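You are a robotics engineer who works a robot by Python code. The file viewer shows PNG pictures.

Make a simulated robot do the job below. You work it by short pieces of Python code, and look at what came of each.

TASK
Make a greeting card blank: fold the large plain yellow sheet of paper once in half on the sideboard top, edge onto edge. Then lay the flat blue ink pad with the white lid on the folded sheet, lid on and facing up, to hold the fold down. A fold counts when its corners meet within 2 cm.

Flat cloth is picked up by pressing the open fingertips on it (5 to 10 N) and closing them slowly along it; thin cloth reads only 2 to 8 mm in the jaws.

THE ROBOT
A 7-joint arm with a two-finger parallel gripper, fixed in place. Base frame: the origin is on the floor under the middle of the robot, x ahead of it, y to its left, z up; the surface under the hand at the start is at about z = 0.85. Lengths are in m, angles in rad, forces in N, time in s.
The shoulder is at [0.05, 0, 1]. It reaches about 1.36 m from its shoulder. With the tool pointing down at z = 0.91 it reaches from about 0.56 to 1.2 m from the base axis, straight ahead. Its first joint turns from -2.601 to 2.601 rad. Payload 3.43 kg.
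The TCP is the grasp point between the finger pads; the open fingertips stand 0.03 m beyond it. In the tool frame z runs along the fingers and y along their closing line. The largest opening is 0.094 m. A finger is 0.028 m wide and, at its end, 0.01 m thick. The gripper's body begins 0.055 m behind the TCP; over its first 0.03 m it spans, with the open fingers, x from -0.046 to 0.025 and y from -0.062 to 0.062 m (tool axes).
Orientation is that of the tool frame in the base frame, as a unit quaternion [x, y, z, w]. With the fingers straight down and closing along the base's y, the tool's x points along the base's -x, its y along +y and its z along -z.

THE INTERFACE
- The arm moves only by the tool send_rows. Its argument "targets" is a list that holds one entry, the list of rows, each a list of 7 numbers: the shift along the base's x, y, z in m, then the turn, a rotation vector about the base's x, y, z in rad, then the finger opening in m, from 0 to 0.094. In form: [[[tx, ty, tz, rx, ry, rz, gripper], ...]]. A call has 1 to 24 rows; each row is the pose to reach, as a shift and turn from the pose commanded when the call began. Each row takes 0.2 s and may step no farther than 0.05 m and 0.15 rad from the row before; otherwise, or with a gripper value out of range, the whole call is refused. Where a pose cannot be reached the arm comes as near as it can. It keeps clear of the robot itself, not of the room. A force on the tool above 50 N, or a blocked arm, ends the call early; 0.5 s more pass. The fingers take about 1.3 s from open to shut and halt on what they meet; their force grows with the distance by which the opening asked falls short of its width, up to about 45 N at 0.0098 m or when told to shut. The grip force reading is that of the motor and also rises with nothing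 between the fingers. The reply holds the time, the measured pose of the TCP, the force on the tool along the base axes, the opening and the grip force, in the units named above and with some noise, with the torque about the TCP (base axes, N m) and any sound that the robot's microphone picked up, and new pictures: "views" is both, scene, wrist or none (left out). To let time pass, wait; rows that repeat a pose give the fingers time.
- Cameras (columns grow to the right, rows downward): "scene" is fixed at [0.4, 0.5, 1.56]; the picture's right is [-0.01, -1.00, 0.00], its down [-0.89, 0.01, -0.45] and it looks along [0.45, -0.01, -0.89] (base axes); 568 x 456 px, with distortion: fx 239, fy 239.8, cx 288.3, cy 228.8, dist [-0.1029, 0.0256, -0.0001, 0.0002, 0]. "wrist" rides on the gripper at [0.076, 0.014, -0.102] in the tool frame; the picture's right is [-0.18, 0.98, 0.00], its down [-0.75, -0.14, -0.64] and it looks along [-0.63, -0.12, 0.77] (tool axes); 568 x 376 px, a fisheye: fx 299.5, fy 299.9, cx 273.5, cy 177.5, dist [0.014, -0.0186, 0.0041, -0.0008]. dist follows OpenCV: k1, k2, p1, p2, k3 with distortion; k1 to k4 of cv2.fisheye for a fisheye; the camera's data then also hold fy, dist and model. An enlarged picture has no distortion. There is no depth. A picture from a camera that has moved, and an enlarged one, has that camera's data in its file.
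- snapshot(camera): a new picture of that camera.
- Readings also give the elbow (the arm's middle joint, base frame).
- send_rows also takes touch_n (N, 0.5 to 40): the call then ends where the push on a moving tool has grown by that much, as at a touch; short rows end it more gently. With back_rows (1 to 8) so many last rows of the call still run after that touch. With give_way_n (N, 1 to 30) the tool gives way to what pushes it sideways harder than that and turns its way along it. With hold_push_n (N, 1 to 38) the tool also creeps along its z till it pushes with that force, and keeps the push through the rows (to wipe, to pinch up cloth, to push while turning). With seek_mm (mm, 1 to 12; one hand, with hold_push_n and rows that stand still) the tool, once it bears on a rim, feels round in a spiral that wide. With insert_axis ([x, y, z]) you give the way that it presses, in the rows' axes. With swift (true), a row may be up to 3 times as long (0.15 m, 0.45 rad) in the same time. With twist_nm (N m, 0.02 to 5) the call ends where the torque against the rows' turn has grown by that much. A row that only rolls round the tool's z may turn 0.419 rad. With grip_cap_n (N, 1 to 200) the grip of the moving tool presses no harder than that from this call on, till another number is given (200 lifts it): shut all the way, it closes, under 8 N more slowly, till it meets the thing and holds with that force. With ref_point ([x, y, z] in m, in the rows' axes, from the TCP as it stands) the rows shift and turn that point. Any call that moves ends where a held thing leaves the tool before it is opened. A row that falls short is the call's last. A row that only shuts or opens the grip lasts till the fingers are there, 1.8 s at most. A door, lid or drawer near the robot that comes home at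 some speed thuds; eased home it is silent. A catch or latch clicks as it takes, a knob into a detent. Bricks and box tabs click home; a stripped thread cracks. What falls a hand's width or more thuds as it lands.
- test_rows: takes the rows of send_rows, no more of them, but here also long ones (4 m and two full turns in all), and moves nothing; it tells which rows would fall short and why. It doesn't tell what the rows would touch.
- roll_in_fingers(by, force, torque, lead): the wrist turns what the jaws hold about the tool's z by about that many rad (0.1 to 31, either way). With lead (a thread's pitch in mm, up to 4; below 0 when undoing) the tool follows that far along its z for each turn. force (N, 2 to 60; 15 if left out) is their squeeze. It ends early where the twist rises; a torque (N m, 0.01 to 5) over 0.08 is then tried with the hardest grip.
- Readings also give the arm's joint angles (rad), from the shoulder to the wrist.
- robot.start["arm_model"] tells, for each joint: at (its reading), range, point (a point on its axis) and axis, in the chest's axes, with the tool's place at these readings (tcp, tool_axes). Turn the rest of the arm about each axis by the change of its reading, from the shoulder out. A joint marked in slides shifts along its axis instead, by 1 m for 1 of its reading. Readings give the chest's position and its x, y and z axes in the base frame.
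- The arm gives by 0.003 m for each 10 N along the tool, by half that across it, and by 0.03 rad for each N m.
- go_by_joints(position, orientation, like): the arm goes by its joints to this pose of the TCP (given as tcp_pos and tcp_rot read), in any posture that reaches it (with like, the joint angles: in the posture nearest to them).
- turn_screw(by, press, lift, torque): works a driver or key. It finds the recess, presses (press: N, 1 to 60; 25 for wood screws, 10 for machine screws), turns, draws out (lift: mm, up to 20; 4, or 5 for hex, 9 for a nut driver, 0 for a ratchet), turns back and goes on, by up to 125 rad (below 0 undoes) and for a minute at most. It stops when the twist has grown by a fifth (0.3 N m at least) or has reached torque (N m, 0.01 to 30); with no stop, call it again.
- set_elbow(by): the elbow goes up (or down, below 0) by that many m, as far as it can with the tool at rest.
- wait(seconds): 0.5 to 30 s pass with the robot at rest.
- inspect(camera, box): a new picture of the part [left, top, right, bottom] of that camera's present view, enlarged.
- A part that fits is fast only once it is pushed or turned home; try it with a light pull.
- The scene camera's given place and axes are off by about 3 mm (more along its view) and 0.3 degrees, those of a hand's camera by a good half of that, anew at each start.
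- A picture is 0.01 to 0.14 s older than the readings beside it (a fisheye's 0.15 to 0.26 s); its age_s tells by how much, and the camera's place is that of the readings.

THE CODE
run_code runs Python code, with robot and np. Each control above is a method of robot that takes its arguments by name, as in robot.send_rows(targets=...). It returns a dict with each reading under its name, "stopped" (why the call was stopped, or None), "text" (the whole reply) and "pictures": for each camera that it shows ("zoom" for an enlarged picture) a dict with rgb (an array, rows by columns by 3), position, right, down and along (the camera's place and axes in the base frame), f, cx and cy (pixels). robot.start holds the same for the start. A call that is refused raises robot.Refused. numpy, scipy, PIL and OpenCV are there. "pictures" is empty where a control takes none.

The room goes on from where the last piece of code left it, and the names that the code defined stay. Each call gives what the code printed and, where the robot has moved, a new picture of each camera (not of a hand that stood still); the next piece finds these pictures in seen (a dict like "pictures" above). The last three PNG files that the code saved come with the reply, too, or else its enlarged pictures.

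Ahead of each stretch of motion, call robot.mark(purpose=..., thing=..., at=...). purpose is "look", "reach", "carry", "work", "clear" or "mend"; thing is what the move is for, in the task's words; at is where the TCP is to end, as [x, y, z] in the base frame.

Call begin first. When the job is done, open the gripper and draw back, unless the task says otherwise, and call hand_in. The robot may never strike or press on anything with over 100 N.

Request:
begin()

```text
The code runs in /workdir/runs/start0.
time_s: 0.0
tcp_pos: [0.8944, 0.4216, 1.106]
tcp_rot: [0.0, 1.0, 0.0, 0.0]
contact_force: [0.1, 0.2, -0.4]
torque: [-0.01, -0.02, 0.04]
width: 0.0942
grip_force: 0.1
joint angles: [-0.463, 1.885, 0.218, 0.274, 0.0, -1.885, 0.463]
elbow: [0.8084, 0.3778, 1.2734]
chest position: [0.0005, 0.0005, 1.0003]
chest axes: [[1.0, 0.0, 0.0], [0.0, 1.0, 0.0], [0.0, 0.0, 1.0]]
at 0 s; pictures: scene, wrist
```

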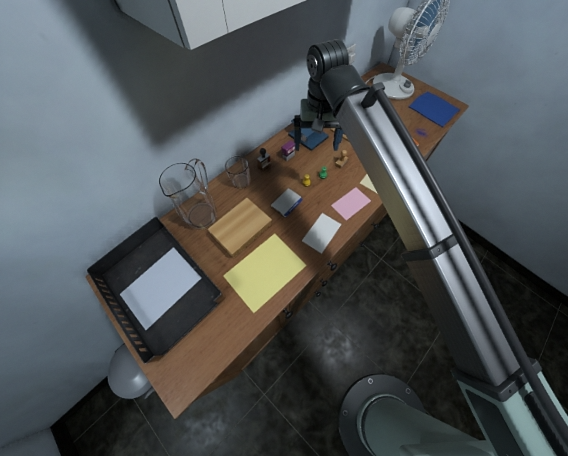

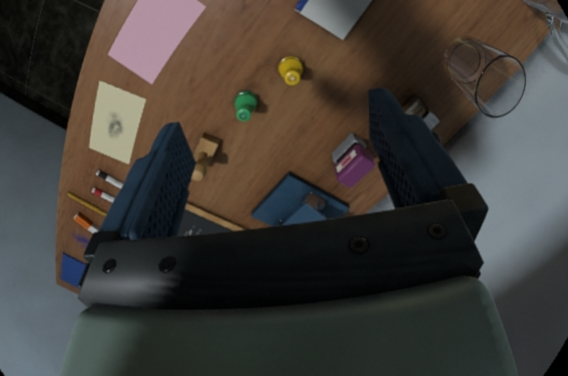

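```python
import json
from PIL import Image
print({k:v for k,v in robot.start.items() if k not in ('pictures',)})
for c,p in robot.start['pictures'].items():
    print(c,{k:v for k,v in p.items() if k!='rgb'})
z1=robot.inspect(camera='scene',box=[200,170,350,320])
print(z1['text'])
print({k:v for k,v in z1['pictures']['zoom'].items() if k!='rgb'}, z1['pictures']['zoom']['rgb'].shape)
z2=robot.inspect(camera='scene',box=[240,110,390,240])
z3=robot.inspect(camera='scene',box=[260,175,320,230])
```

```text
{'stopped': None, 'text': 'time_s: 0.0\ntcp_pos: [0.8944, 0.4216, 1.106]\ntcp_rot: [0.0, 1.0, 0.0, 0.0]\ncontact_force: [0.1, 0.2, -0.4]\ntorque: [-0.01, -0.02, 0.04]\nwidth: 0.0942\ngrip_force: 0.1\njoint angles: [-0.463, 1.885, 0.218, 0.274, 0.0, -1.885, 0.463]\nelbow: [0.8084, 0.3778, 1.2734]\nchest position: [0.0005, 0.0005, 1.0003]\nchest axes: [[1.0, 0.0, 0.0], [0.0, 1.0, 0.0], [0.0, 0.0, 1.0]]', 'time_s': 0.0, 'tcp_pos': [0.8944, 0.4216, 1.106], 'tcp_rot': [0.0, 1.0, 0.0, 0.0], 'contact_force': [0.1, 0.2, -0.4], 'torque': [-0.01, -0.02, 0.04], 'width': 0.0942, 'grip_force': 0.1, 'joint angles': [-0.463, 1.885, 0.218, 0.274, 0.0, -1.885, 0.463], 'elbow': [0.8084, 0.3778, 1.2734], 'chest position': [0.0005, 0.0005, 1.0003], 'chest axes': [[1.0, 0.0, 0.0], [0.0, 1.0, 0.0], [0.0, 0.0, 1.0]], 'arm_model': {'at': [-0.46234, 1.88461, 0.21782, 0.27349, 0.0, -1.88461, 0.46234], 'range': [[-2.56563, 2.56563], [0.66323, 2.40855], [0.0, 0.33161], [0.0, 0.33161], [-2.86234, 2.86234], [-2.00713, 2.00713], [-3.00197, 3.00197]], 'point': [[0.05, 0.0, -0.13], [0.05, 0.0, 0.0], [0.5589, 0.2536, 0.1845], [0.8087, 0.3781, 0.2751], [0.8087, 0.3781, 0.2751], [0.8938, 0.4205, 0.306], [0.8938, 0.4205, 0.241]], 'axis': [[0.0, 0.0, -1.0], [0.446, -0.895, 0.0], [0.8513, 0.4242, 0.3087], [0.8513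, 0.4242, 0.3087], [0.8513, 0.4242, 0.3087], [0.446, -0.895, 0.0], [0.0, 0.0, -1.0]], 'slides': [False, False, True, True, False, False, False], 'tcp': [0.8938, 0.4205, 0.106], 'tool_axes': [[-1.0, 0.0, 0.0], [0.0, 1.0, 0.0], [0.0, 0.0, -1.0]]}}
scene {'position': array([0.4 , 0.5 , 1.56]), 'right': array([-0.0125, -0.9999,  0.    ]), 'down': array([-0.8945,  0.0111, -0.447 ]), 'along': array([ 0.447 , -0.0056, -0.8945]), 'f': 239.0, 'cx': 288.3, 'cy': 228.8, 'fy': 239.8, 'dist': array([-1.029e-01,  2.560e-02, -1.000e-04,  2.000e-04,  0.000e+00]), 'model': 'radial', 'age_s': 0.077}
wrist {'position': array([0.8169, 0.4349, 1.2083]), 'right': array([1.850e-01, 9.827e-01, 3.000e-04]), 'down': array([ 0.7536, -0.142 ,  0.6418]), 'along': array([ 0.6309, -0.1185, -0.7668]), 'f': 299.5, 'cx': 273.5, 'cy': 177.5, 'fy': 299.9, 'dist': array([ 0.014 , -0.0186,  0.0041, -0.0008]), 'model': 'fisheye', 'age_s': 0.247}
2.95 times; it has an f, cx and cy of its own
{'position': array([0.4 , 0.5 , 1.56]), 'right': array([-0.0125, -0.9999,  0.    ]), 'down': array([-0.8945,  0.0111, -0.447 ]), 'along': array([ 0.447 , -0.0056, -0.8945]), 'f': 706.0, 'cx': 325.1, 'cy': 176.6, 'age_s': 0.077} (453, 568, 3)
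at 0 s; pictures: 002_zoom.png, 003_zoom.png, 004_zoom.png
```

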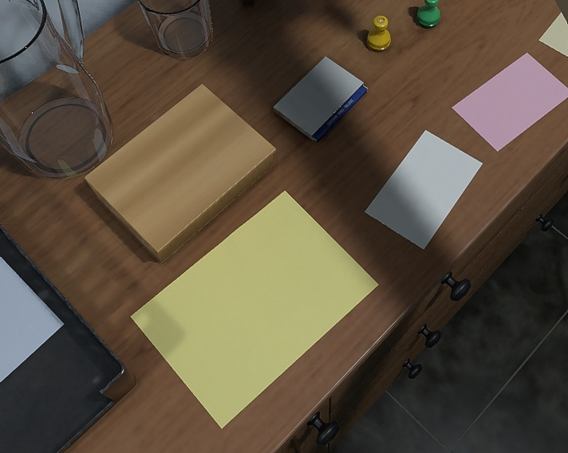

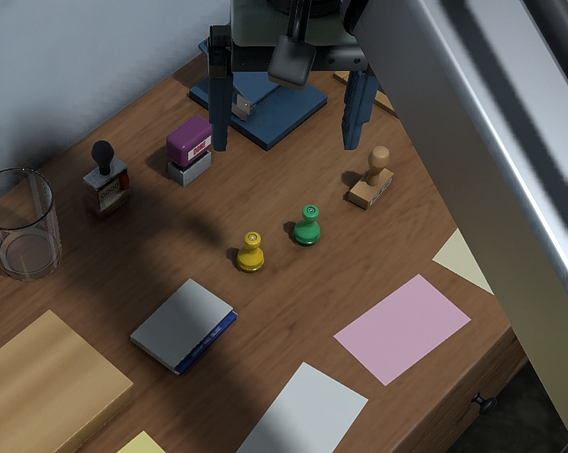

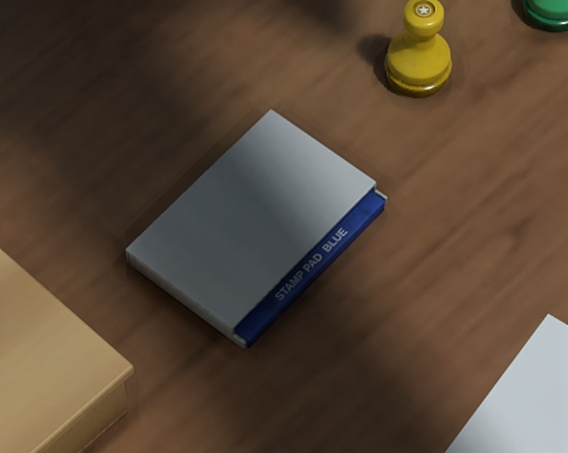

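```python
import cv2
from scipy.spatial.transform import Rotation as R
np.set_printoptions(precision=4,suppress=True)
def ray(p,uv):
    uv=np.atleast_2d(np.array(uv,float))
    fy=p.get('fy',p['f'])
    K=np.array([[p['f'],0,p['cx']],[0,fy,p['cy']],[0,0,1]])
    m=p.get('model',None)
    if m=='fisheye':
        n=cv2.fisheye.undistortPoints(uv.reshape(-1,1,2),K,np.array(p['dist'])).reshape(-1,2)
    elif m=='radial':
        n=cv2.undistortPointsIter(uv.reshape(-1,1,2),K,np.array(p['dist']),None,None,(3,100,1e-9)).reshape(-1,2)
    else:
        n=(uv-[p['cx'],p['cy']])/[p['f'],fy]
    d=n[:,:1]*np.array(p['right'])+n[:,1:]*np.array(p['down'])+np.array(p['along'])
    return d/np.linalg.norm(d,axis=1,keepdims=True)
def onz(p,uv,z):
    d=ray(p,uv);o=np.array(p['position'])
    return o+d*((z-o[2])/d[:,2])[:,None]
def proj(p,P):
    P=np.atleast_2d(np.array(P,float))-np.array(p['position'])
    c=np.stack([P@np.array(p['right']),P@np.array(p['down']),P@np.array(p['along'])],1)
    fy=p.get('fy',p['f']);m=p.get('model',None)
    x=c[:,0]/c[:,2];y=c[:,1]/c[:,2]
    if m=='fisheye':
        r=np.hypot(c[:,0],c[:,1]);th=np.arctan2(r,c[:,2]);k=p['dist']
        td=th*(1+k[0]*th**2+k[1]*th**4+k[2]*th**6+k[3]*th**8)
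        x=c[:,0]/np.maximum(r,1e-9)*td;y=c[:,1]/np.maximum(r,1e-9)*td
    elif m=='radial':
        k=p['dist'];r2=x*x+y*y;s=1+k[0]*r2+k[1]*r2**2+k[4]*r2**3
        x,y=x*s+2*k[2]*x*y+k[3]*(r2+2*x*x),y*s+k[2]*(r2+2*y*y)+2*k[3]*x*y
    return np.stack([x*p['f']+p['cx'],y*fy+p['cy']],1)
def ortho(p,x0,x1,y0,y1,z,res=0.001,grid=0.05):
    xs=np.arange(x1,x0,-res);ys=np.arange(y1,y0,-res)
    X,Y=np.meshgrid(xs,ys,indexing='ij')
    uv=proj(p,np.stack([X.ravel(),Y.ravel(),np.full(X.size,z)],1)).reshape(X.shape+(2,)).astype(np.float32)
    im=cv2.remap(np.ascontiguousarray(p['rgb']),uv[...,0],uv[...,1],cv2.INTER_CUBIC)
    if grid:
        for gx in np.arange(np.ceil(x0/grid)*grid,x1,grid):
            r=int(round((x1-gx)/res));cv2.line(im,(0,r),(8,r),(255,0,0),1);cv2.putText(im,'%.2f'%gx,(10,r+3),0,0.35,(255,255,255))
        for gy in np.arange(np.ceil(y0/grid)*grid,y1,grid):
            c=int(round((y1-gy)/res));cv2.line(im,(c,0),(c,8),(255,0,0),1);cv2.putText(im,'%.2f'%gy,(c-12,20),0,0.35,(255,255,255))
    return im
p=z1['pictures']['zoom']
C=onz(p,[[131,317],[285,191],[378,284],[222,428]],0.85)
print(C,[np.linalg.norm(C[i]-C[(i+1)%4]) for i in range(4)])
print('table edge',onz(p,[[300,420],[440,280],[560,158]],0.85))
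print('block top',onz(p,[[86,178],[203,85],[276,148],[158,251]],0.87))
print('block bot',onz(p,[[161,263],[275,160]],0.85))
print('white',onz(p,[[366,211],[426,130],[482,163],[424,248]],0.85))
print('tray',onz(p,[[131,392],[126,370]],0.85))
q=z3['pictures']['zoom']
for z in (0.86,0.865,0.87):
    L=onz(q,[[126,251],[271,110],[376,182],[233,329]],z);print(z,L,[np.linalg.norm(L[i]-L[(i+1)%4]) for i in range(4)])
print(onz(q,[[246,349],[386,208],[128,264]],0.85))
big=robot.inspect(camera='scene',box=[120,120,400,400])['pictures']['zoom']
Image.fromarray(ortho(big,0.4,1.15,0.2,1.0,0.85)).save('ortho.png')
w=robot.start['pictures']['wrist']
Image.fromarray(ortho(w,0.6,1.15,0.1,0.8,0.85)).save('orthow.png')
```

```text
[[0.5968 0.696  0.85  ]
 [0.7374 0.5404 0.85  ]
 [0.6287 0.4418 0.85  ]
 [0.4878 0.5973 0.85  ]] [np.float64(0.20977585244604285), np.float64(0.14678385733659918), np.float64(0.20976841365962634), np.float64(0.14705862519109286)]
table edge [[0.4942 0.5229 0.85  ]
 [0.6322 0.3767 0.85  ]
 [0.7751 0.2277 0.85  ]]
block top [[0.7464 0.7567 0.87  ]
 [0.8662 0.6368 0.87  ]
 [0.7811 0.55   0.87  ]
 [0.6606 0.6702 0.87  ]]
block bot [[0.6546 0.6707 0.85  ]
 [0.7766 0.5523 0.85  ]]
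white [[0.712  0.4512 0.85  ]
 [0.8139 0.3775 0.85  ]
 [0.7698 0.3172 0.85  ]
 [0.6681 0.3908 0.85  ]]
tray [[0.5223 0.6878 0.85  ]
 [0.5435 0.6951 0.85  ]]
0.86 [[0.8407 0.5548 0.86  ]
 [0.9122 0.493  0.86  ]
 [0.874  0.4487 0.86  ]
 [0.8025 0.51   0.86  ]] [np.float64(0.09443649264699142), np.float64(0.058518057128905496), np.float64(0.09428480532935667), np.float64(0.05882944338644231)]
0.865 [[0.8376 0.5544 0.865 ]
 [0.9085 0.4931 0.865 ]
 [0.8707 0.449  0.865 ]
 [0.7996 0.51   0.865 ]] [np.float64(0.09376194627094152), np.float64(0.05810007100655614), np.float64(0.09361134243414691), np.float64(0.05840923307653924)]
0.87 [[0.8344 0.554  0.87  ]
 [0.9049 0.4931 0.87  ]
 [0.8673 0.4494 0.87  ]
 [0.7967 0.5099 0.87  ]] [np.float64(0.09308739989489134), np.float64(0.057682084884206876), np.float64(0.09293787953893726), np.float64(0.05798902276663613)]
[[0.7986 0.5048 0.85  ]
 [0.8674 0.4441 0.85  ]
 [0.8405 0.5546 0.85  ]]
at 0 s; pictures: ortho.png, orthow.png
```

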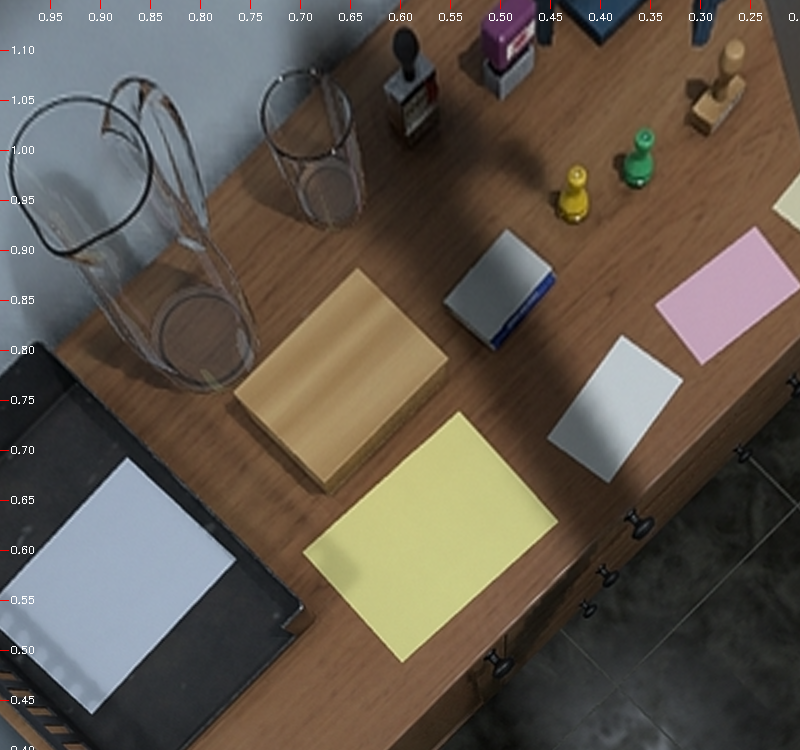

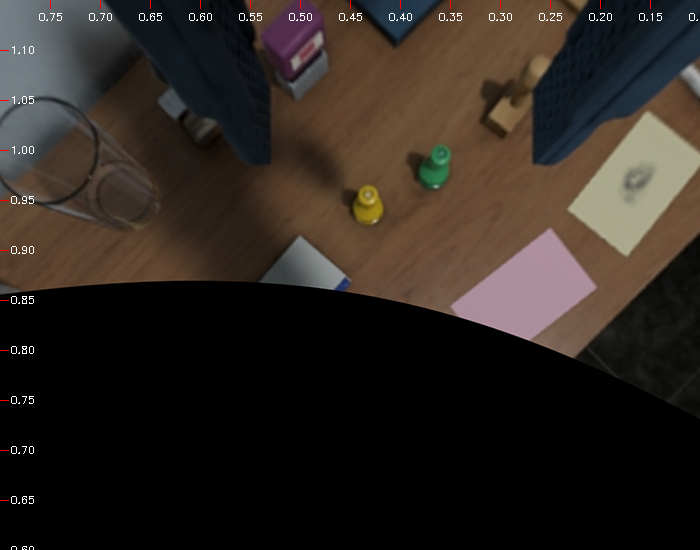

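```python
za=robot.inspect(camera='scene',box=[195,255,275,320])
zb=robot.inspect(camera='scene',box=[250,225,330,290])
zc=robot.inspect(camera='scene',box=[80,205,260,370])
```

```text
at 0 s; pictures: 006_zoom.png, 007_zoom.png, 008_zoom.png
```

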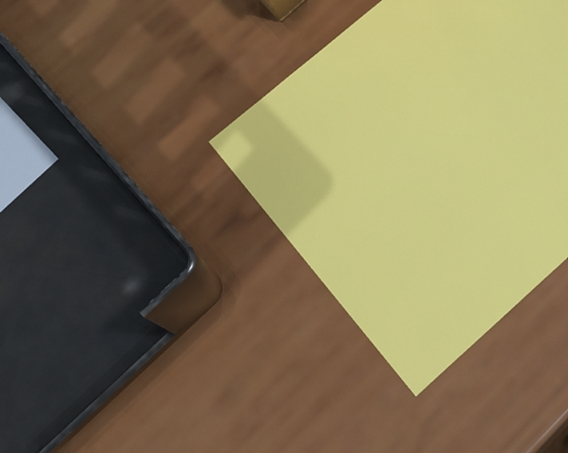

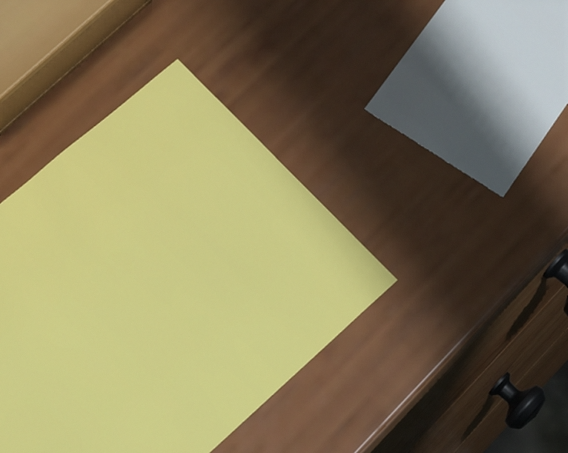

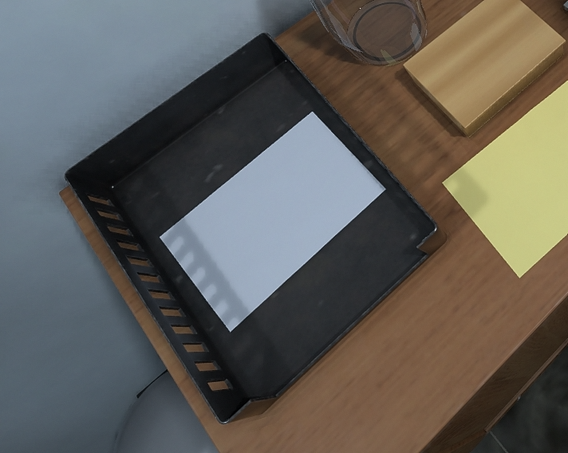

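```python
pa=za['pictures']['zoom'];pb=zb['pictures']['zoom']
A,D=onz(pa,[[208.5,141.5],[416,396]],0.85);B,Cc=onz(pb,[[177.5,59],[397,280]],0.85)
print(A,B,Cc,D)
cen=(A+B+Cc+D)/4
u=(B+Cc-A-D);u/=np.linalg.norm(u);v=np.array([-u[1],u[0],0]);zz=np.array([0,0,1.])
print(cen,u,v,np.degrees(np.arctan2(u[1],u[0])))
def loc(P):
    P=np.atleast_2d(P)-cen
    return np.stack([P@u,P@v,P[:,2]],1)
def W(a,b,h): return cen+a*u+b*v+h*zz
print(loc(np.array([A,B,Cc,D])))
print('tray base',loc(onz(pa,[[221,290],[175,333]],0.85)))
for z in (0.89,0.9,0.91,0.92): print(z,loc(onz(pa,[[195,262],[141,315],[0,33]],z)))
print('block',loc(onz(p,[[161,263],[275,160]],0.85)))
for z in (0.865,0.87,0.875): print(z,loc(onz(p,[[86,178],[203,85],[276,148],[158,251]],z)))
print('white',loc(onz(p,[[366,211],[426,130],[482,163],[424,248]],0.85)))
print('edge',loc(onz(p,[[300,420],[440,280],[560,158]],0.85)))
print('pad',loc(onz(q,[[126,251],[271,110],[376,182],[233,329]],0.865)))
print('pitcher base',loc(onz(p,[[65,135],[65,178],[110,135]],0.85)))
print('start',loc(np.array(robot.start['tcp_pos'])))
```

```text
[0.5975 0.6969 0.85  ] [0.7381 0.5406 0.85  ] [0.6279 0.4414 0.85  ] [0.4874 0.5976 0.85  ]
[0.6127 0.5691 0.85  ] [ 0.6687 -0.7435  0.    ] [0.7435 0.6687 0.    ] -48.03084161357808
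[[-0.1052  0.0741  0.    ]
 [ 0.1051  0.0741  0.    ]
 [ 0.1051 -0.0741  0.    ]
 [-0.105  -0.0741  0.    ]]
tray base [[-0.1396  0.017   0.    ]
 [-0.1646  0.0156  0.    ]]
0.89 [[-0.1381  0.0209  0.04  ]
 [-0.1665  0.0184  0.04  ]
 [-0.1432  0.1601  0.04  ]]
0.9 [[-0.1374  0.0175  0.05  ]
 [-0.1654  0.0151  0.05  ]
 [-0.1424  0.1546  0.05  ]]
0.91 [[-0.1367  0.0142  0.06  ]
 [-0.1642  0.0117  0.06  ]
 [-0.1416  0.1492  0.06  ]]
0.92 [[-0.136   0.0108  0.07  ]
 [-0.1631  0.0084  0.07  ]
 [-0.1409  0.1438  0.07  ]]
block [[-0.0474  0.0991  0.    ]
 [ 0.1221  0.1106  0.    ]]
0.865 [[-0.0497  0.2279  0.015 ]
 [ 0.1207  0.2369  0.015 ]
 [ 0.1285  0.1147  0.015 ]
 [-0.0427  0.1054  0.015 ]]
0.87 [[-0.05    0.2248  0.02  ]
 [ 0.1192  0.2338  0.02  ]
 [ 0.1269  0.1124  0.02  ]
 [-0.0431  0.1032  0.02  ]]
0.875 [[-0.0503  0.2217  0.025 ]
 [ 0.1177  0.2306  0.025 ]
 [ 0.1253  0.1101  0.025 ]
 [-0.0434  0.101   0.025 ]]
white [[ 0.1541 -0.005   0.    ]
 [ 0.277   0.0214  0.    ]
 [ 0.2924 -0.0516  0.    ]
 [ 0.1696 -0.0781  0.    ]]
edge [[-0.0449 -0.1191  0.    ]
 [ 0.1561 -0.1142  0.    ]
 [ 0.3625 -0.1076  0.    ]]
pad [[0.1614 0.1573 0.015 ]
 [0.2544 0.1691 0.015 ]
 [0.2618 0.1115 0.015 ]
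 [0.169  0.0994 0.015 ]]
pitcher base [[-0.0352  0.3003  0.    ]
 [-0.0662  0.2532  0.    ]
 [ 0.0031  0.265   0.    ]]
start [[0.2981 0.1108 0.256 ]]
at 0 s; pictures: none, as the robot has not moved
```

```python
from scipy.spatial.transform import Slerp
cmd={'p':np.array(robot.start['tcp_pos']),'R':R.from_quat(robot.start['tcp_rot']),'g':0.094}
R0=R.from_matrix(np.stack([-v,-u,-zz],1))   # tool x=-v, y=-u, z down
print(np.linalg.det(np.stack([-v,-u,-zz],1)),(R0*cmd['R'].inv()).as_rotvec())
def rows_of(poses):
    return [[*(np.array(P)-cmd['p']).tolist(),*(Q*cmd['R'].inv()).as_rotvec().tolist(),float(np.clip(g,0,0.094))] for P,Q,g in poses]
def show(r):
    P=np.array(r['tcp_pos']);Q=R.from_quat(r['tcp_rot']);tip=P+Q.apply([0,0,0.03])
    F=np.array(r['contact_force'])
    print('t',r['time_s'],'stopped',r['stopped'],'tcp',loc(P)[0],'tip',loc(tip)[0],'F(u,v,z)',np.array([F@u,F@v,F[2]]),'w',r['width'],'gf',r['grip_force'],'joints',r['joint angles'])
def send(poses,resync=False,**kw):
    r=robot.send_rows(targets=[rows_of(poses)],**kw)
    if r['stopped'] or resync:
        cmd['p']=np.array(r['tcp_pos']);cmd['R']=poses[-1][1] if not r['stopped'] else R.from_quat(r['tcp_rot'])
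    else:
        cmd['p']=np.array(poses[-1][0]);cmd['R']=poses[-1][1]
    cmd['g']=poses[-1][2]
    show(r);return r
def ease(n):
    t=np.arange(1,n+1)/n
    return (1-np.cos(np.pi*t))/2
def bez(pts,s):
    pts=[np.array(x,float) for x in pts]
    while len(pts)>1: pts=[(1-s)*a+s*b for a,b in zip(pts[:-1],pts[1:])]
    return pts[0]
def path(pts,Q1,g1,n,P0=None,Q0=None,g0=None):
    P0=cmd['p'] if P0 is None else P0;Q0=cmd['R'] if Q0 is None else Q0;g0=cmd['g'] if g0 is None else g0
    sl=Slerp([0,1],R.concatenate([Q0,Q1]))
    return [(bez([P0]+list(pts),s),sl(min(s,1)),g0+(g1-g0)*s) for s in ease(n)]
def steps(poses):
    Ps=[cmd['p']]+[x[0] for x in poses];Qs=[cmd['R']]+[x[1] for x in poses]
    return max(np.linalg.norm(a-b) for a,b in zip(Ps[:-1],Ps[1:])),max((a*b.inv()).magnitude() for a,b in zip(Qs[:-1],Qs[1:]))
ps=path([W(-0.04,0,0.2),W(-0.074,0,0.06)],R0,0.044,16)
print(steps(ps))
print(robot.test_rows(targets=[rows_of(ps)])['text'])
# also test the later tilt poses
def tilt(phi): return R.from_rotvec(v*phi)*R0
print(tilt(0.8).apply([0,0,1])@u)
tp=[(W(-0.074,0,0.03),R0,0.044),(W(0,0,0.1),tilt(0.5),0),(W(0.07,0,0.03),tilt(0.9),0)]
print(robot.test_rows(targets=[rows_of(tp)])['text'])
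```

```text
1.0 [-0.      0.      0.7325]
(np.float64(0.04858871121239894), 0.07145183025639289)
every row is in reach
-0.7173560908995228
every row is in reach
at 0 s; pictures: scene, wrist
```

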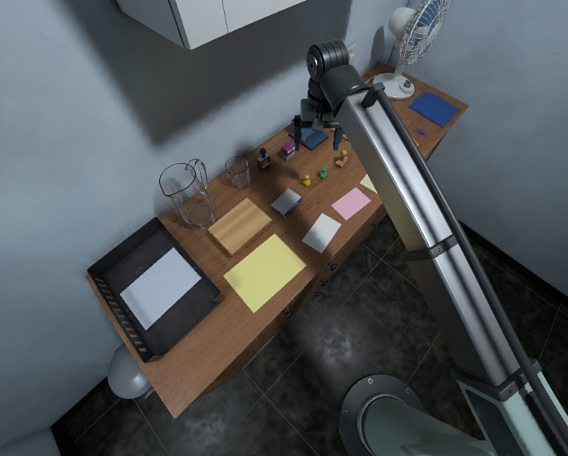

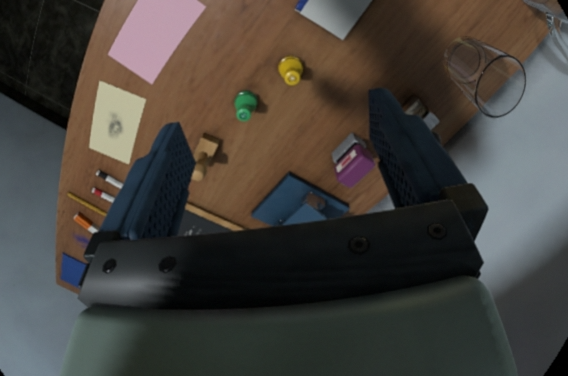

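```python
robot.mark(purpose='reach',thing='large plain yellow sheet of paper',at=W(-0.074,0,0.03).tolist())
r=send(ps)
```

```text
t 3.6 stopped None tcp [-0.0733 -0.0017  0.0593] tip [-0.0733 -0.0018  0.0293] F(u,v,z) [-0.3867  0.6168  0.    ] w 0.0442 gf 0.1 joints [-0.883, 1.707, 0.133, 0.182, 0.0, -1.709, 0.148]
at 4 s; pictures: scene, wrist
```

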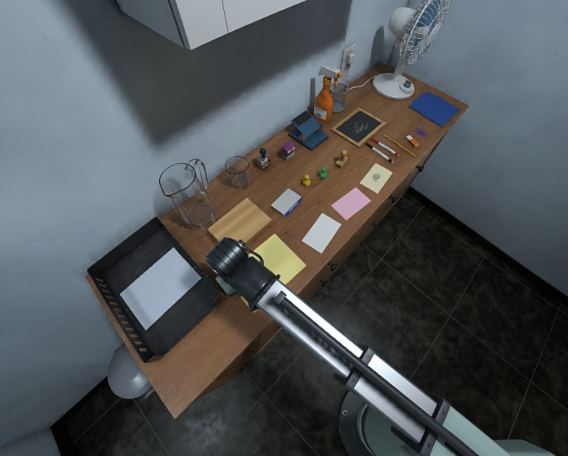

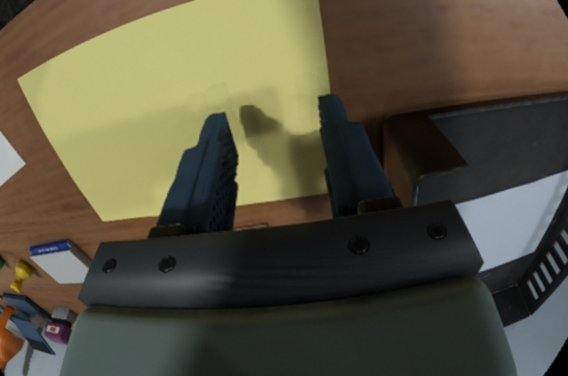

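```python
w1=seen['wrist'];s1=seen['scene']
def mark_img(p,pts,scale=2,name='m.png'):
    im=cv2.resize(np.ascontiguousarray(p['rgb']),None,fx=scale,fy=scale,interpolation=cv2.INTER_CUBIC)
    for x,y in proj(p,pts): cv2.circle(im,(int((x+.5)*scale),int((y+.5)*scale)),3,(255,0,0),-1)
    Image.fromarray(im).save(name)
tcp=np.array(r['tcp_pos'])
tips=[tcp+sa*u+sb*v-0.03*zz for sa in (-0.032,-0.022,0.022,0.032) for sb in (-0.014,0.014)]
mark_img(w1,[A,B,Cc,D]+[W(-0.105,b,0) for b in np.linspace(-0.06,0.06,7)]+tips)
print(loc(onz(w1,[[17,79],[103,221],[319,0],[330,90],[328,194]],0.85)))
zw=robot.inspect(camera='wrist',box=[180,60,400,230])
```

```text
[[ 0.1017 -0.0695  0.    ]
 [ 0.1007  0.0777  0.    ]
 [-0.1081 -0.0574  0.    ]
 [-0.1081 -0.0042  0.    ]
 [-0.1005  0.0786  0.    ]]
at 4 s; pictures: m.png
```

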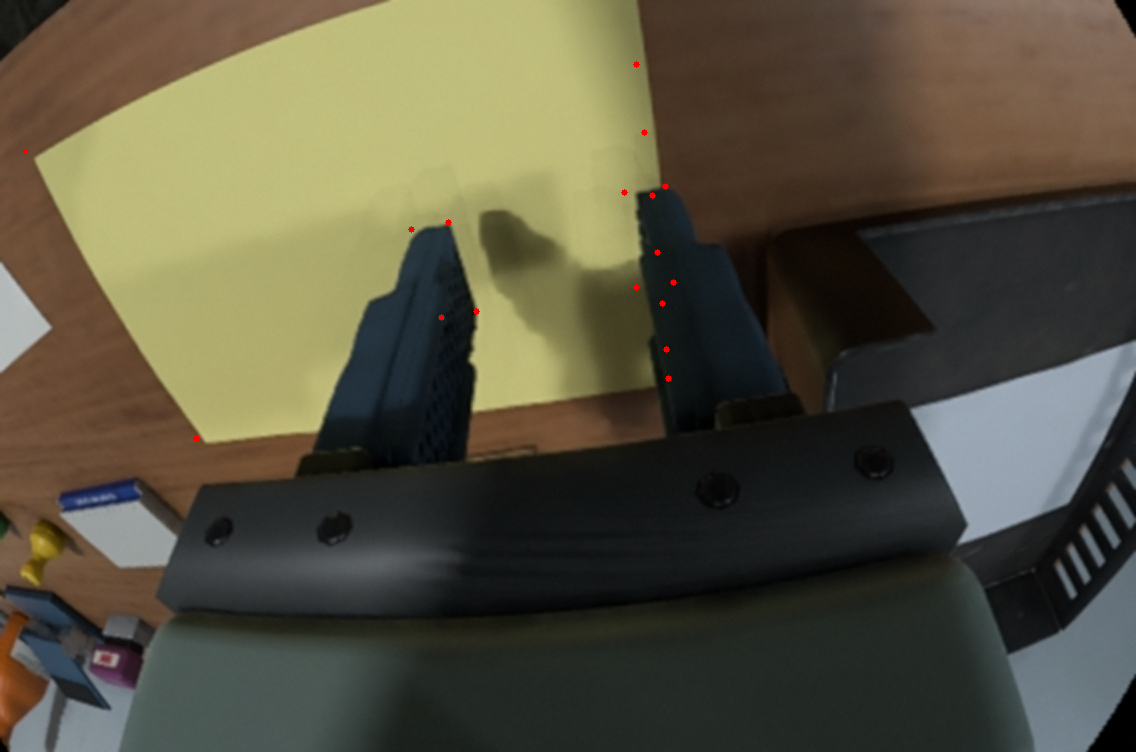

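```python
F0=np.array(r['contact_force'])
ps=[(W(-0.0745,0.002,0.045),R0,0.044),(W(-0.075,0.003,0.038),R0,0.044)]+[(W(-0.075,0.003,h),R0,0.044) for h in (0.035,0.033,0.031,0.029,0.027,0.025,0.023)]
r=send(ps,touch_n=4)
print(r['text'])
```

```text
t 6.1 stopped stopped in row 7: the force on the tool changed by as much as was asked; the commanded pose now lies on the row's line, as far along as the tool got tcp [-0.0733  0.0027  0.0307] tip [-0.0733  0.0027  0.0007] F(u,v,z) [ 0.0669  0.0744 -0.4   ] w 0.0442 gf 0.1 joints [-0.881, 1.67, 0.133, 0.182, 0.0, -1.672, 0.15]
time_s: 6.1
tcp_pos: [0.5657, 0.6255, 0.8807]
tcp_rot: [-0.358, 0.934, -0.001, -0.001]
contact_force: [0.1, 0.0, -0.4]
torque: [0.0, -0.06, -0.02]
width: 0.0442
grip_force: 0.1
joint angles: [-0.881, 1.67, 0.133, 0.182, 0.0, -1.672, 0.15]
elbow: [0.5005, 0.5501, 1.0709]
joints allow a turn about the tool's z of: [2.793, -3.142]
chest position: [0.0005, 0.0005, 1.0003]
chest axes: [[1.0, 0.0, 0.0], [0.0, 1.0, 0.0], [0.0, 0.0, 1.0]]
stopped in row 7: the force on the tool changed by as much as was asked; the commanded pose now lies on the row's line, as far along as the tool got
at 6 s; pictures: scene, wrist
```

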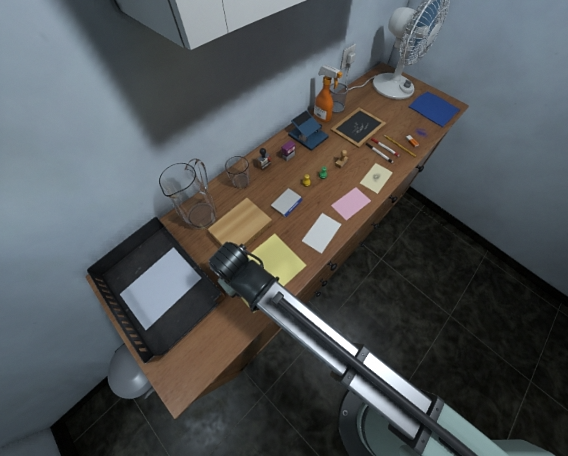

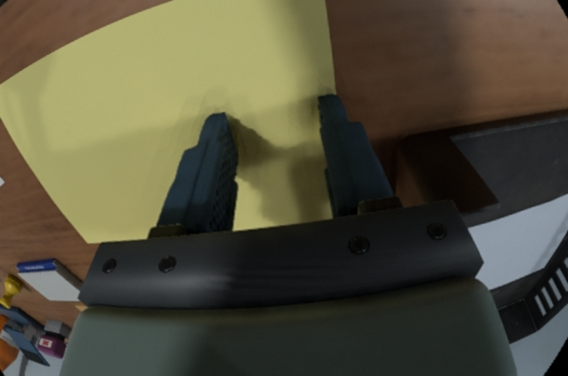

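```python
cmd['R']=R0
P=cmd['p'].copy()
robot.mark(purpose='work',thing='large plain yellow sheet of paper',at=P.tolist())
ps=[(P,R0,0.044)]*4+[(P,R0,g) for g in (0.0405,0.037,0.0335,0.03,0.0265,0.023,0.0195)]
r=send(ps,hold_push_n=7,resync=True)
print(r['text'])
```

```text
t 9.4 stopped None tcp [-0.0744  0.0023  0.0315] tip [-0.0744  0.0024  0.0015] F(u,v,z) [0.1188 0.4311 8.6   ] w 0.0197 gf 1.4 joints [-0.881, 1.67, 0.133, 0.182, 0.0, -1.669, 0.15]
time_s: 9.4
tcp_pos: [0.5647, 0.626, 0.8815]
tcp_rot: [-0.358, 0.934, 0.0, 0.001]
contact_force: [0.4, 0.2, 8.6]
mean force: [-0.25, 0.16, 6.74]
torque: [-0.02, 0.01, -0.04]
width: 0.0197
grip_force: 1.4
joint angles: [-0.881, 1.67, 0.133, 0.182, 0.0, -1.669, 0.15]
elbow: [0.4998, 0.5494, 1.0737]
joints allow a turn about the tool's z of: [2.793, -3.142]
chest position: [0.0004, 0.0004, 1.0003]
chest axes: [[1.0, 0.0, 0.0001], [0.0, 1.0, 0.0002], [-0.0001, -0.0002, 1.0]]
at 9 s; pictures: scene, wrist
```

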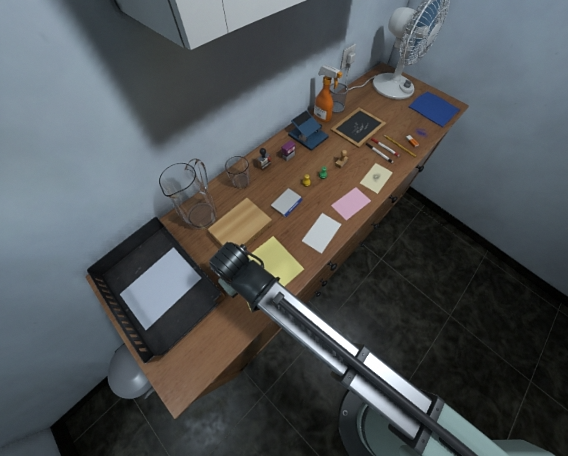

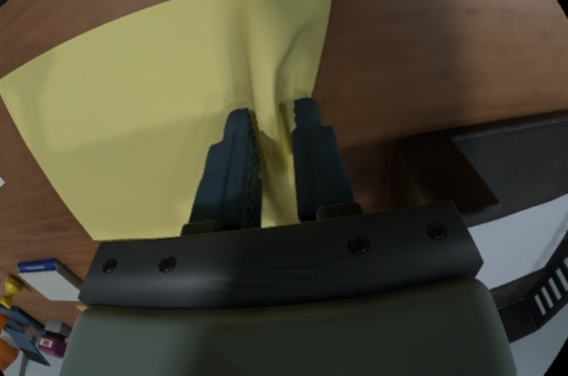

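```python
zw=robot.inspect(camera='wrist',box=[170,0,400,230])
zs=robot.inspect(camera='scene',box=[205,220,325,325])
w2=seen['wrist']
print(loc(onz(w2,[[0,80],[94,240],[331,0],[313,95]],0.85)))
```

```text
[[ 0.0838 -0.0739  0.    ]
 [ 0.0926  0.0743  0.    ]
 [-0.1107 -0.0574  0.    ]
 [-0.0969 -0.0127  0.    ]]
at 9 s; pictures: 019_zoom.png, 020_zoom.png
```

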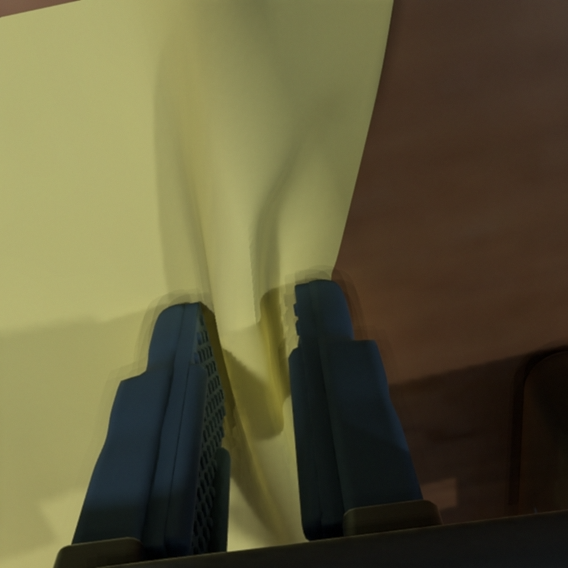

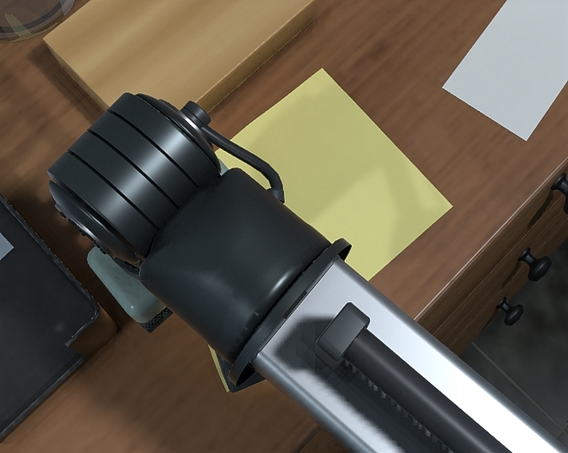

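```python
P=cmd['p'].copy()
ps=[(P,R0,g) for g in (0.016,0.0125,0.009,0.0055,0.0,0.0,0.0)]
r=send(ps,hold_push_n=6,grip_cap_n=20,resync=True)
print(r['text'])
```

```text
t 11.8 stopped None tcp [-0.0744  0.0023  0.0315] tip [-0.0744  0.0023  0.0015] F(u,v,z) [-0.4012 -0.4461  5.6   ] w 0.0018 gf 18.0 joints [-0.881, 1.67, 0.133, 0.182, 0.0, -1.669, 0.15]
time_s: 11.8
tcp_pos: [0.5646, 0.626, 0.8815]
tcp_rot: [-0.358, 0.934, 0.0, 0.001]
contact_force: [-0.6, 0.0, 5.6]
mean force: [0.32, -0.23, 5.9]
torque: [-0.06, 0.02, -0.02]
width: 0.0018
grip_force: 18.0
joint angles: [-0.881, 1.67, 0.133, 0.182, 0.0, -1.669, 0.15]
elbow: [0.5019, 0.5506, 1.072]
joints allow a turn about the tool's z of: [2.793, -3.142]
chest position: [0.0004, 0.0004, 1.0003]
chest axes: [[1.0, 0.0, 0.0001], [0.0, 1.0, 0.0001], [-0.0001, -0.0001, 1.0]]
at 12 s; pictures: scene, wrist
```

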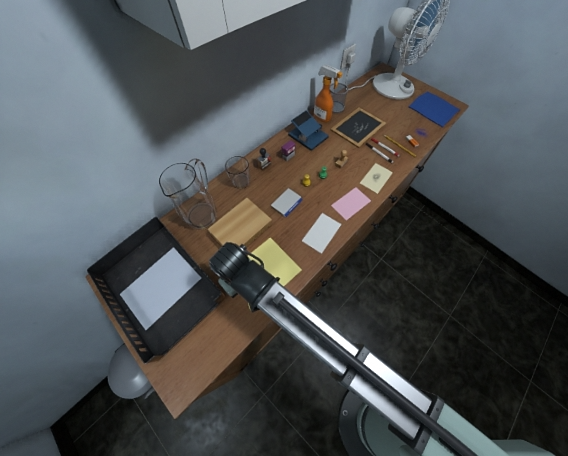

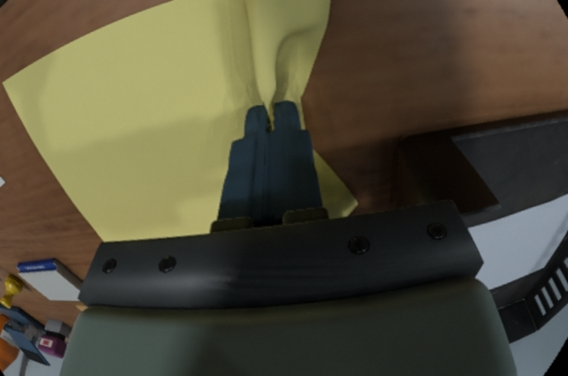

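```python
w3=seen['wrist']
zw=robot.inspect(camera='wrist',box=[170,0,400,230])
zs=robot.inspect(camera='scene',box=[205,220,325,325])
print(loc(onz(w3,[[2,83],[103,242],[331,0],[301,100],[358,204]],0.85)))
def ortho_l(p,a0=-0.16,a1=0.16,b0=-0.12,b1=0.12,h=0.0,res=0.0004):
    As=np.arange(a0,a1,res);Bs=np.arange(b1,b0,-res)
    Bg,Ag=np.meshgrid(Bs,As,indexing='ij')
    P=cen+Ag.reshape(-1,1)*u+Bg.reshape(-1,1)*v+h*zz
    uv=proj(p,P).reshape(Ag.shape+(2,)).astype(np.float32)
    im=cv2.remap(np.ascontiguousarray(p['rgb']),uv[...,0],uv[...,1],cv2.INTER_CUBIC)
    ov=im.copy()
    for ga in np.arange(np.ceil(a0/0.02)*0.02,a1,0.02):
        c=int(round((ga-a0)/res));cv2.line(ov,(c,0),(c,im.shape[0]),(255,255,255),1);cv2.putText(im,'%d'%round(ga*1000),(c+2,12),0,0.38,(255,80,80))
    for gb in np.arange(np.ceil(b0/0.02)*0.02,b1,0.02):
        c=int(round((b1-gb)/res));cv2.line(ov,(0,c),(im.shape[1],c),(255,255,255),1);cv2.putText(im,'%d'%round(gb*1000),(2,c-2),0,0.38,(255,80,80))
    return cv2.addWeighted(im,0.82,ov,0.18,0)
Image.fromarray(ortho_l(w3)).save('ow.png');Image.fromarray(ortho_l(zs['pictures']['zoom'])).save('os.png');Image.fromarray(zw['pictures']['zoom']['rgb']).save('zw.png')
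```

```text
[[ 0.0833 -0.0715  0.    ]
 [ 0.0845  0.0776  0.    ]
 [-0.1107 -0.0575  0.    ]
 [-0.0908 -0.0111  0.    ]
 [-0.1183  0.067   0.    ]]
at 12 s; pictures: ow.png, os.png, zw.png
```

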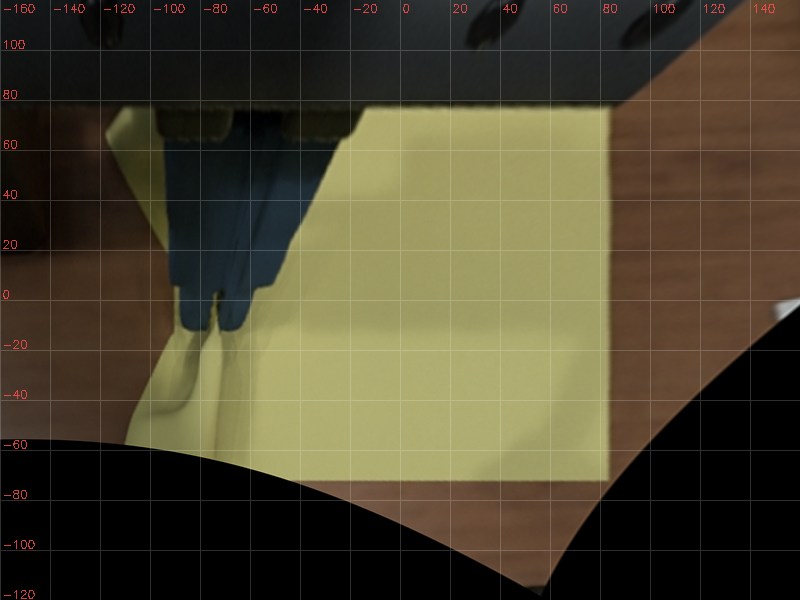

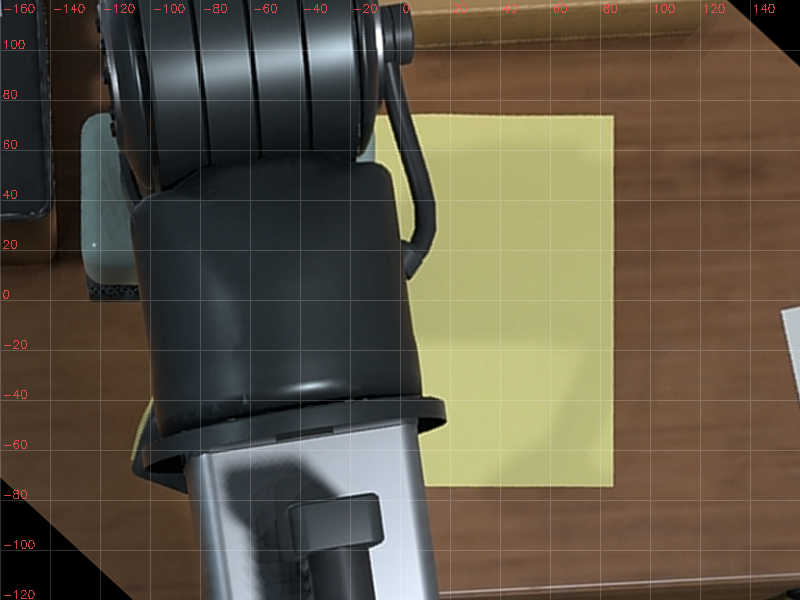

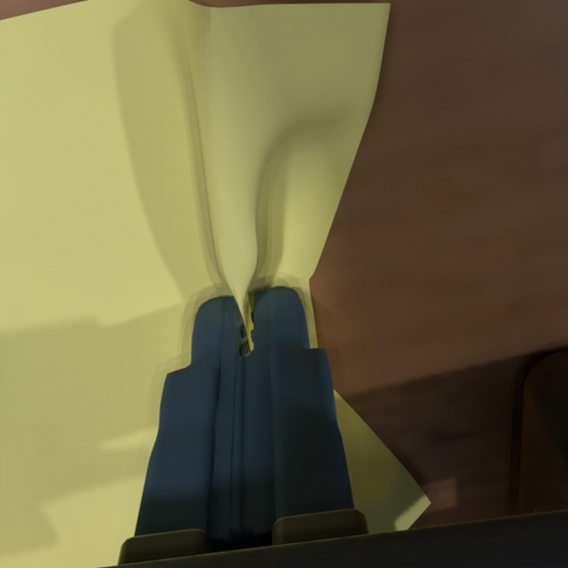

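```python
def pm(a,b,h,phi,g=0.0):
    Q=tilt(phi);return (W(a,b,h)-Q.apply([0,0,0.03]),Q,g)
ps=[]
for s in ease(10):
    a,h=bez([(-0.0744,0.0015),(-0.072,0.030),(-0.052,0.054),(-0.022,0.060)],s)
    ps.append(pm(a,0.0023,h,np.radians(22)*s**2))
print(steps(ps))
robot.mark(purpose='work',thing='large plain yellow sheet of paper',at=pm(0.036,0.0023,0.02,np.radians(50))[0].tolist())
r=send(ps)
```

```text
(np.float64(0.014172672419994337), 0.07751794067272723)
t 14.2 stopped None tcp [-0.0099  0.0023  0.084 ] tip [-0.0212  0.0023  0.0562] F(u,v,z) [ 0.2455 -0.6243  0.3   ] w 0.0018 gf 18.5 joints [-0.709, 1.719, 0.131, 0.18, 0.389, -1.716, 0.035]
at 14 s; pictures: scene, wrist
```

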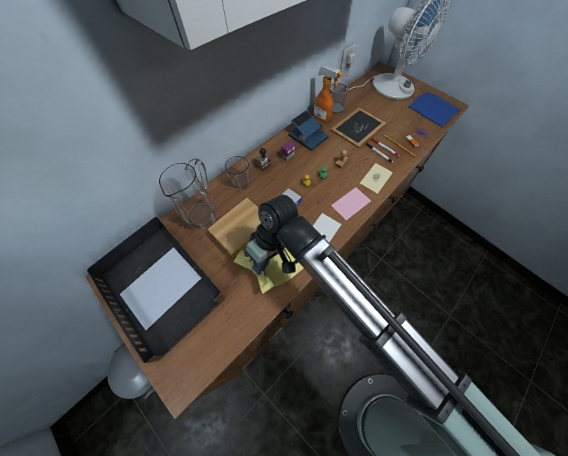

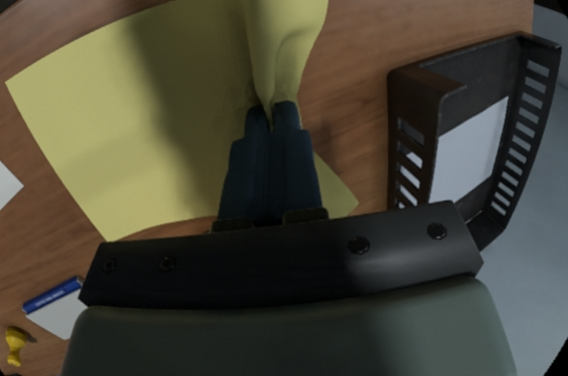

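```python
w4=seen['wrist']
zs=robot.inspect(camera='scene',box=[215,215,325,315])
zw=robot.inspect(camera='wrist',box=[0,0,400,260])
print(loc(onz(w4,[[5,82],[107,241]],0.85)))
Image.fromarray(ortho_l(w4,a0=-0.12,a1=0.2)).save('ow.png');Image.fromarray(zs['pictures']['zoom']['rgb']).save('os.png');Image.fromarray(zw['pictures']['zoom']['rgb']).save('zw.png')
```

```text
[[ 0.122  -0.0707  0.    ]
 [ 0.1215  0.075   0.    ]]
at 14 s; pictures: ow.png, os.png, zw.png
```

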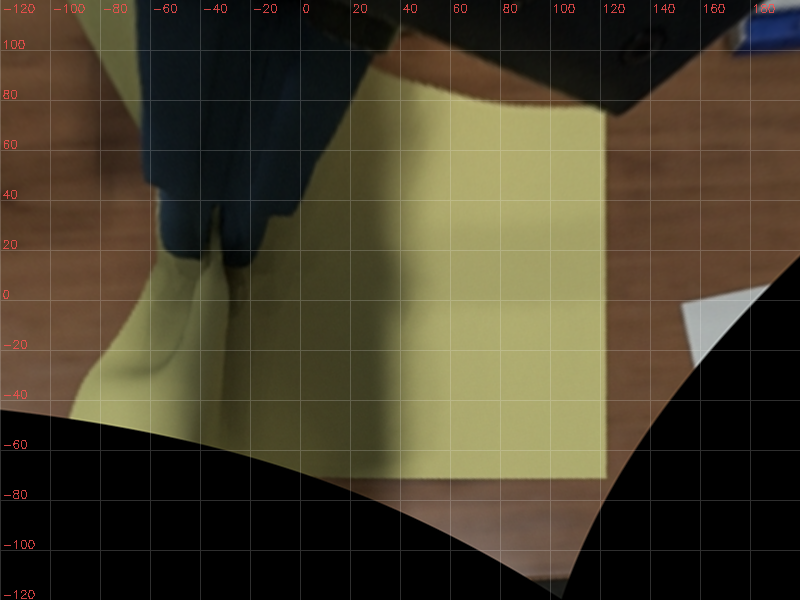

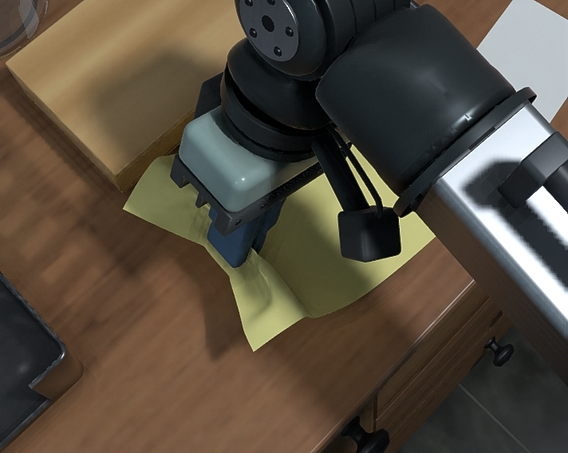

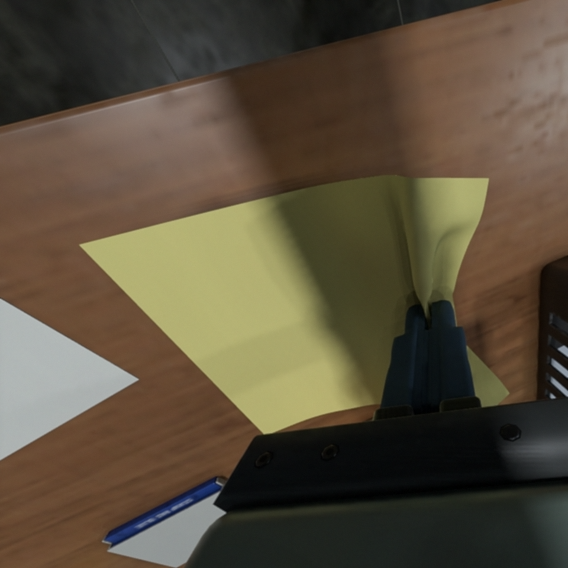

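```python
def onb(p,uv,b):
    d=ray(p,uv);o=np.array(p['position'])
    t=(b-(o-cen)@v)/(d@v)
    return o+d*t[:,None]
def side_l(p,b,a0=-0.1,a1=0.2,h0=-0.02,h1=0.14,res=0.0004):
    As=np.arange(a0,a1,res);Hs=np.arange(h1,h0,-res)
    Hg,Ag=np.meshgrid(Hs,As,indexing='ij')
    P=cen+Ag.reshape(-1,1)*u+Hg.reshape(-1,1)*zz+b*v
    uv=proj(p,P).reshape(Ag.shape+(2,)).astype(np.float32)
    im=cv2.remap(np.ascontiguousarray(p['rgb']),uv[...,0],uv[...,1],cv2.INTER_CUBIC)
    ov=im.copy()
    for ga in np.arange(np.ceil(a0/0.02)*0.02,a1,0.02):
        c=int(round((ga-a0)/res));cv2.line(ov,(c,0),(c,im.shape[0]),(255,255,255),1);cv2.putText(im,'%d'%round(ga*1000),(c+2,12),0,0.38,(255,80,80))
    for gb in np.arange(np.ceil(h0/0.02)*0.02,h1,0.02):
        c=int(round((h1-gb)/res));cv2.line(ov,(0,c),(im.shape[1],c),(255,255,255),1);cv2.putText(im,'%d'%round(gb*1000),(2,c-2),0,0.38,(255,80,80))
    return cv2.addWeighted(im,0.82,ov,0.18,0)
ps_=zs['pictures']['zoom'];pw_=zw['pictures']['zoom']
def tri(pairs):
    M=np.zeros((3,3));y=np.zeros(3)
    for p_,uv in pairs:
        d=ray(p_,uv)[0];o=np.array(p_['position']);N=np.eye(3)-np.outer(d,d);M+=N;y+=N@o
    X=np.linalg.solve(M,y)
    return X,[float(np.linalg.norm(proj(p_,X)[0]-np.array(uv))) for p_,uv in pairs]
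X,e=tri([(ps_,[253,351]),(pw_,[489,179])]);print('front corner',loc(X),e)
X,e=tri([(ps_,[123,208]),(pw_,[508,394])]);print('back corner',loc(X),e)
X,e=tri([(ps_,[305,317]),(pw_,[398,175])]);print('ridge front',loc(X),e)
print(loc(onb(ps_,[[435,237],[400,267],[370,291],[345,308],[320,317],[305,317],[280,333],[253,351]],-0.074)))
Image.fromarray(np.vstack([side_l(ps_,-0.074),side_l(pw_,-0.071)])).save('side.png')
zw2=robot.inspect(camera='wrist',box=[190,0,390,200])
Image.fromarray(zw2['pictures']['zoom']['rgb']).save('zw.png')
zs2=robot.inspect(camera='scene',box=[228,238,298,298])
Image.fromarray(zs2['pictures']['zoom']['rgb']).save('zs.png')
```

```text
front corner [[-0.0538 -0.0618  0.067 ]] [2.543823779703513, 4.2797918702583395]
back corner [[-0.0563  0.0573  0.0785]] [2.7693403037027764, 2.489165117335726]
ridge front [[-0.0171 -0.0688  0.0641]] [0.5654726874235959, 1.0292822166339333]
[[ 0.0926 -0.074  -0.0016]
 [ 0.0591 -0.074   0.0041]
 [ 0.0314 -0.074   0.0134]
 [ 0.0095 -0.074   0.0283]
 [-0.0102 -0.074   0.061 ]
 [-0.0202 -0.074   0.0904]
 [-0.0381 -0.074   0.1036]
 [-0.0564 -0.074   0.1157]]
at 14 s; pictures: side.png, zw.png, zs.png
```

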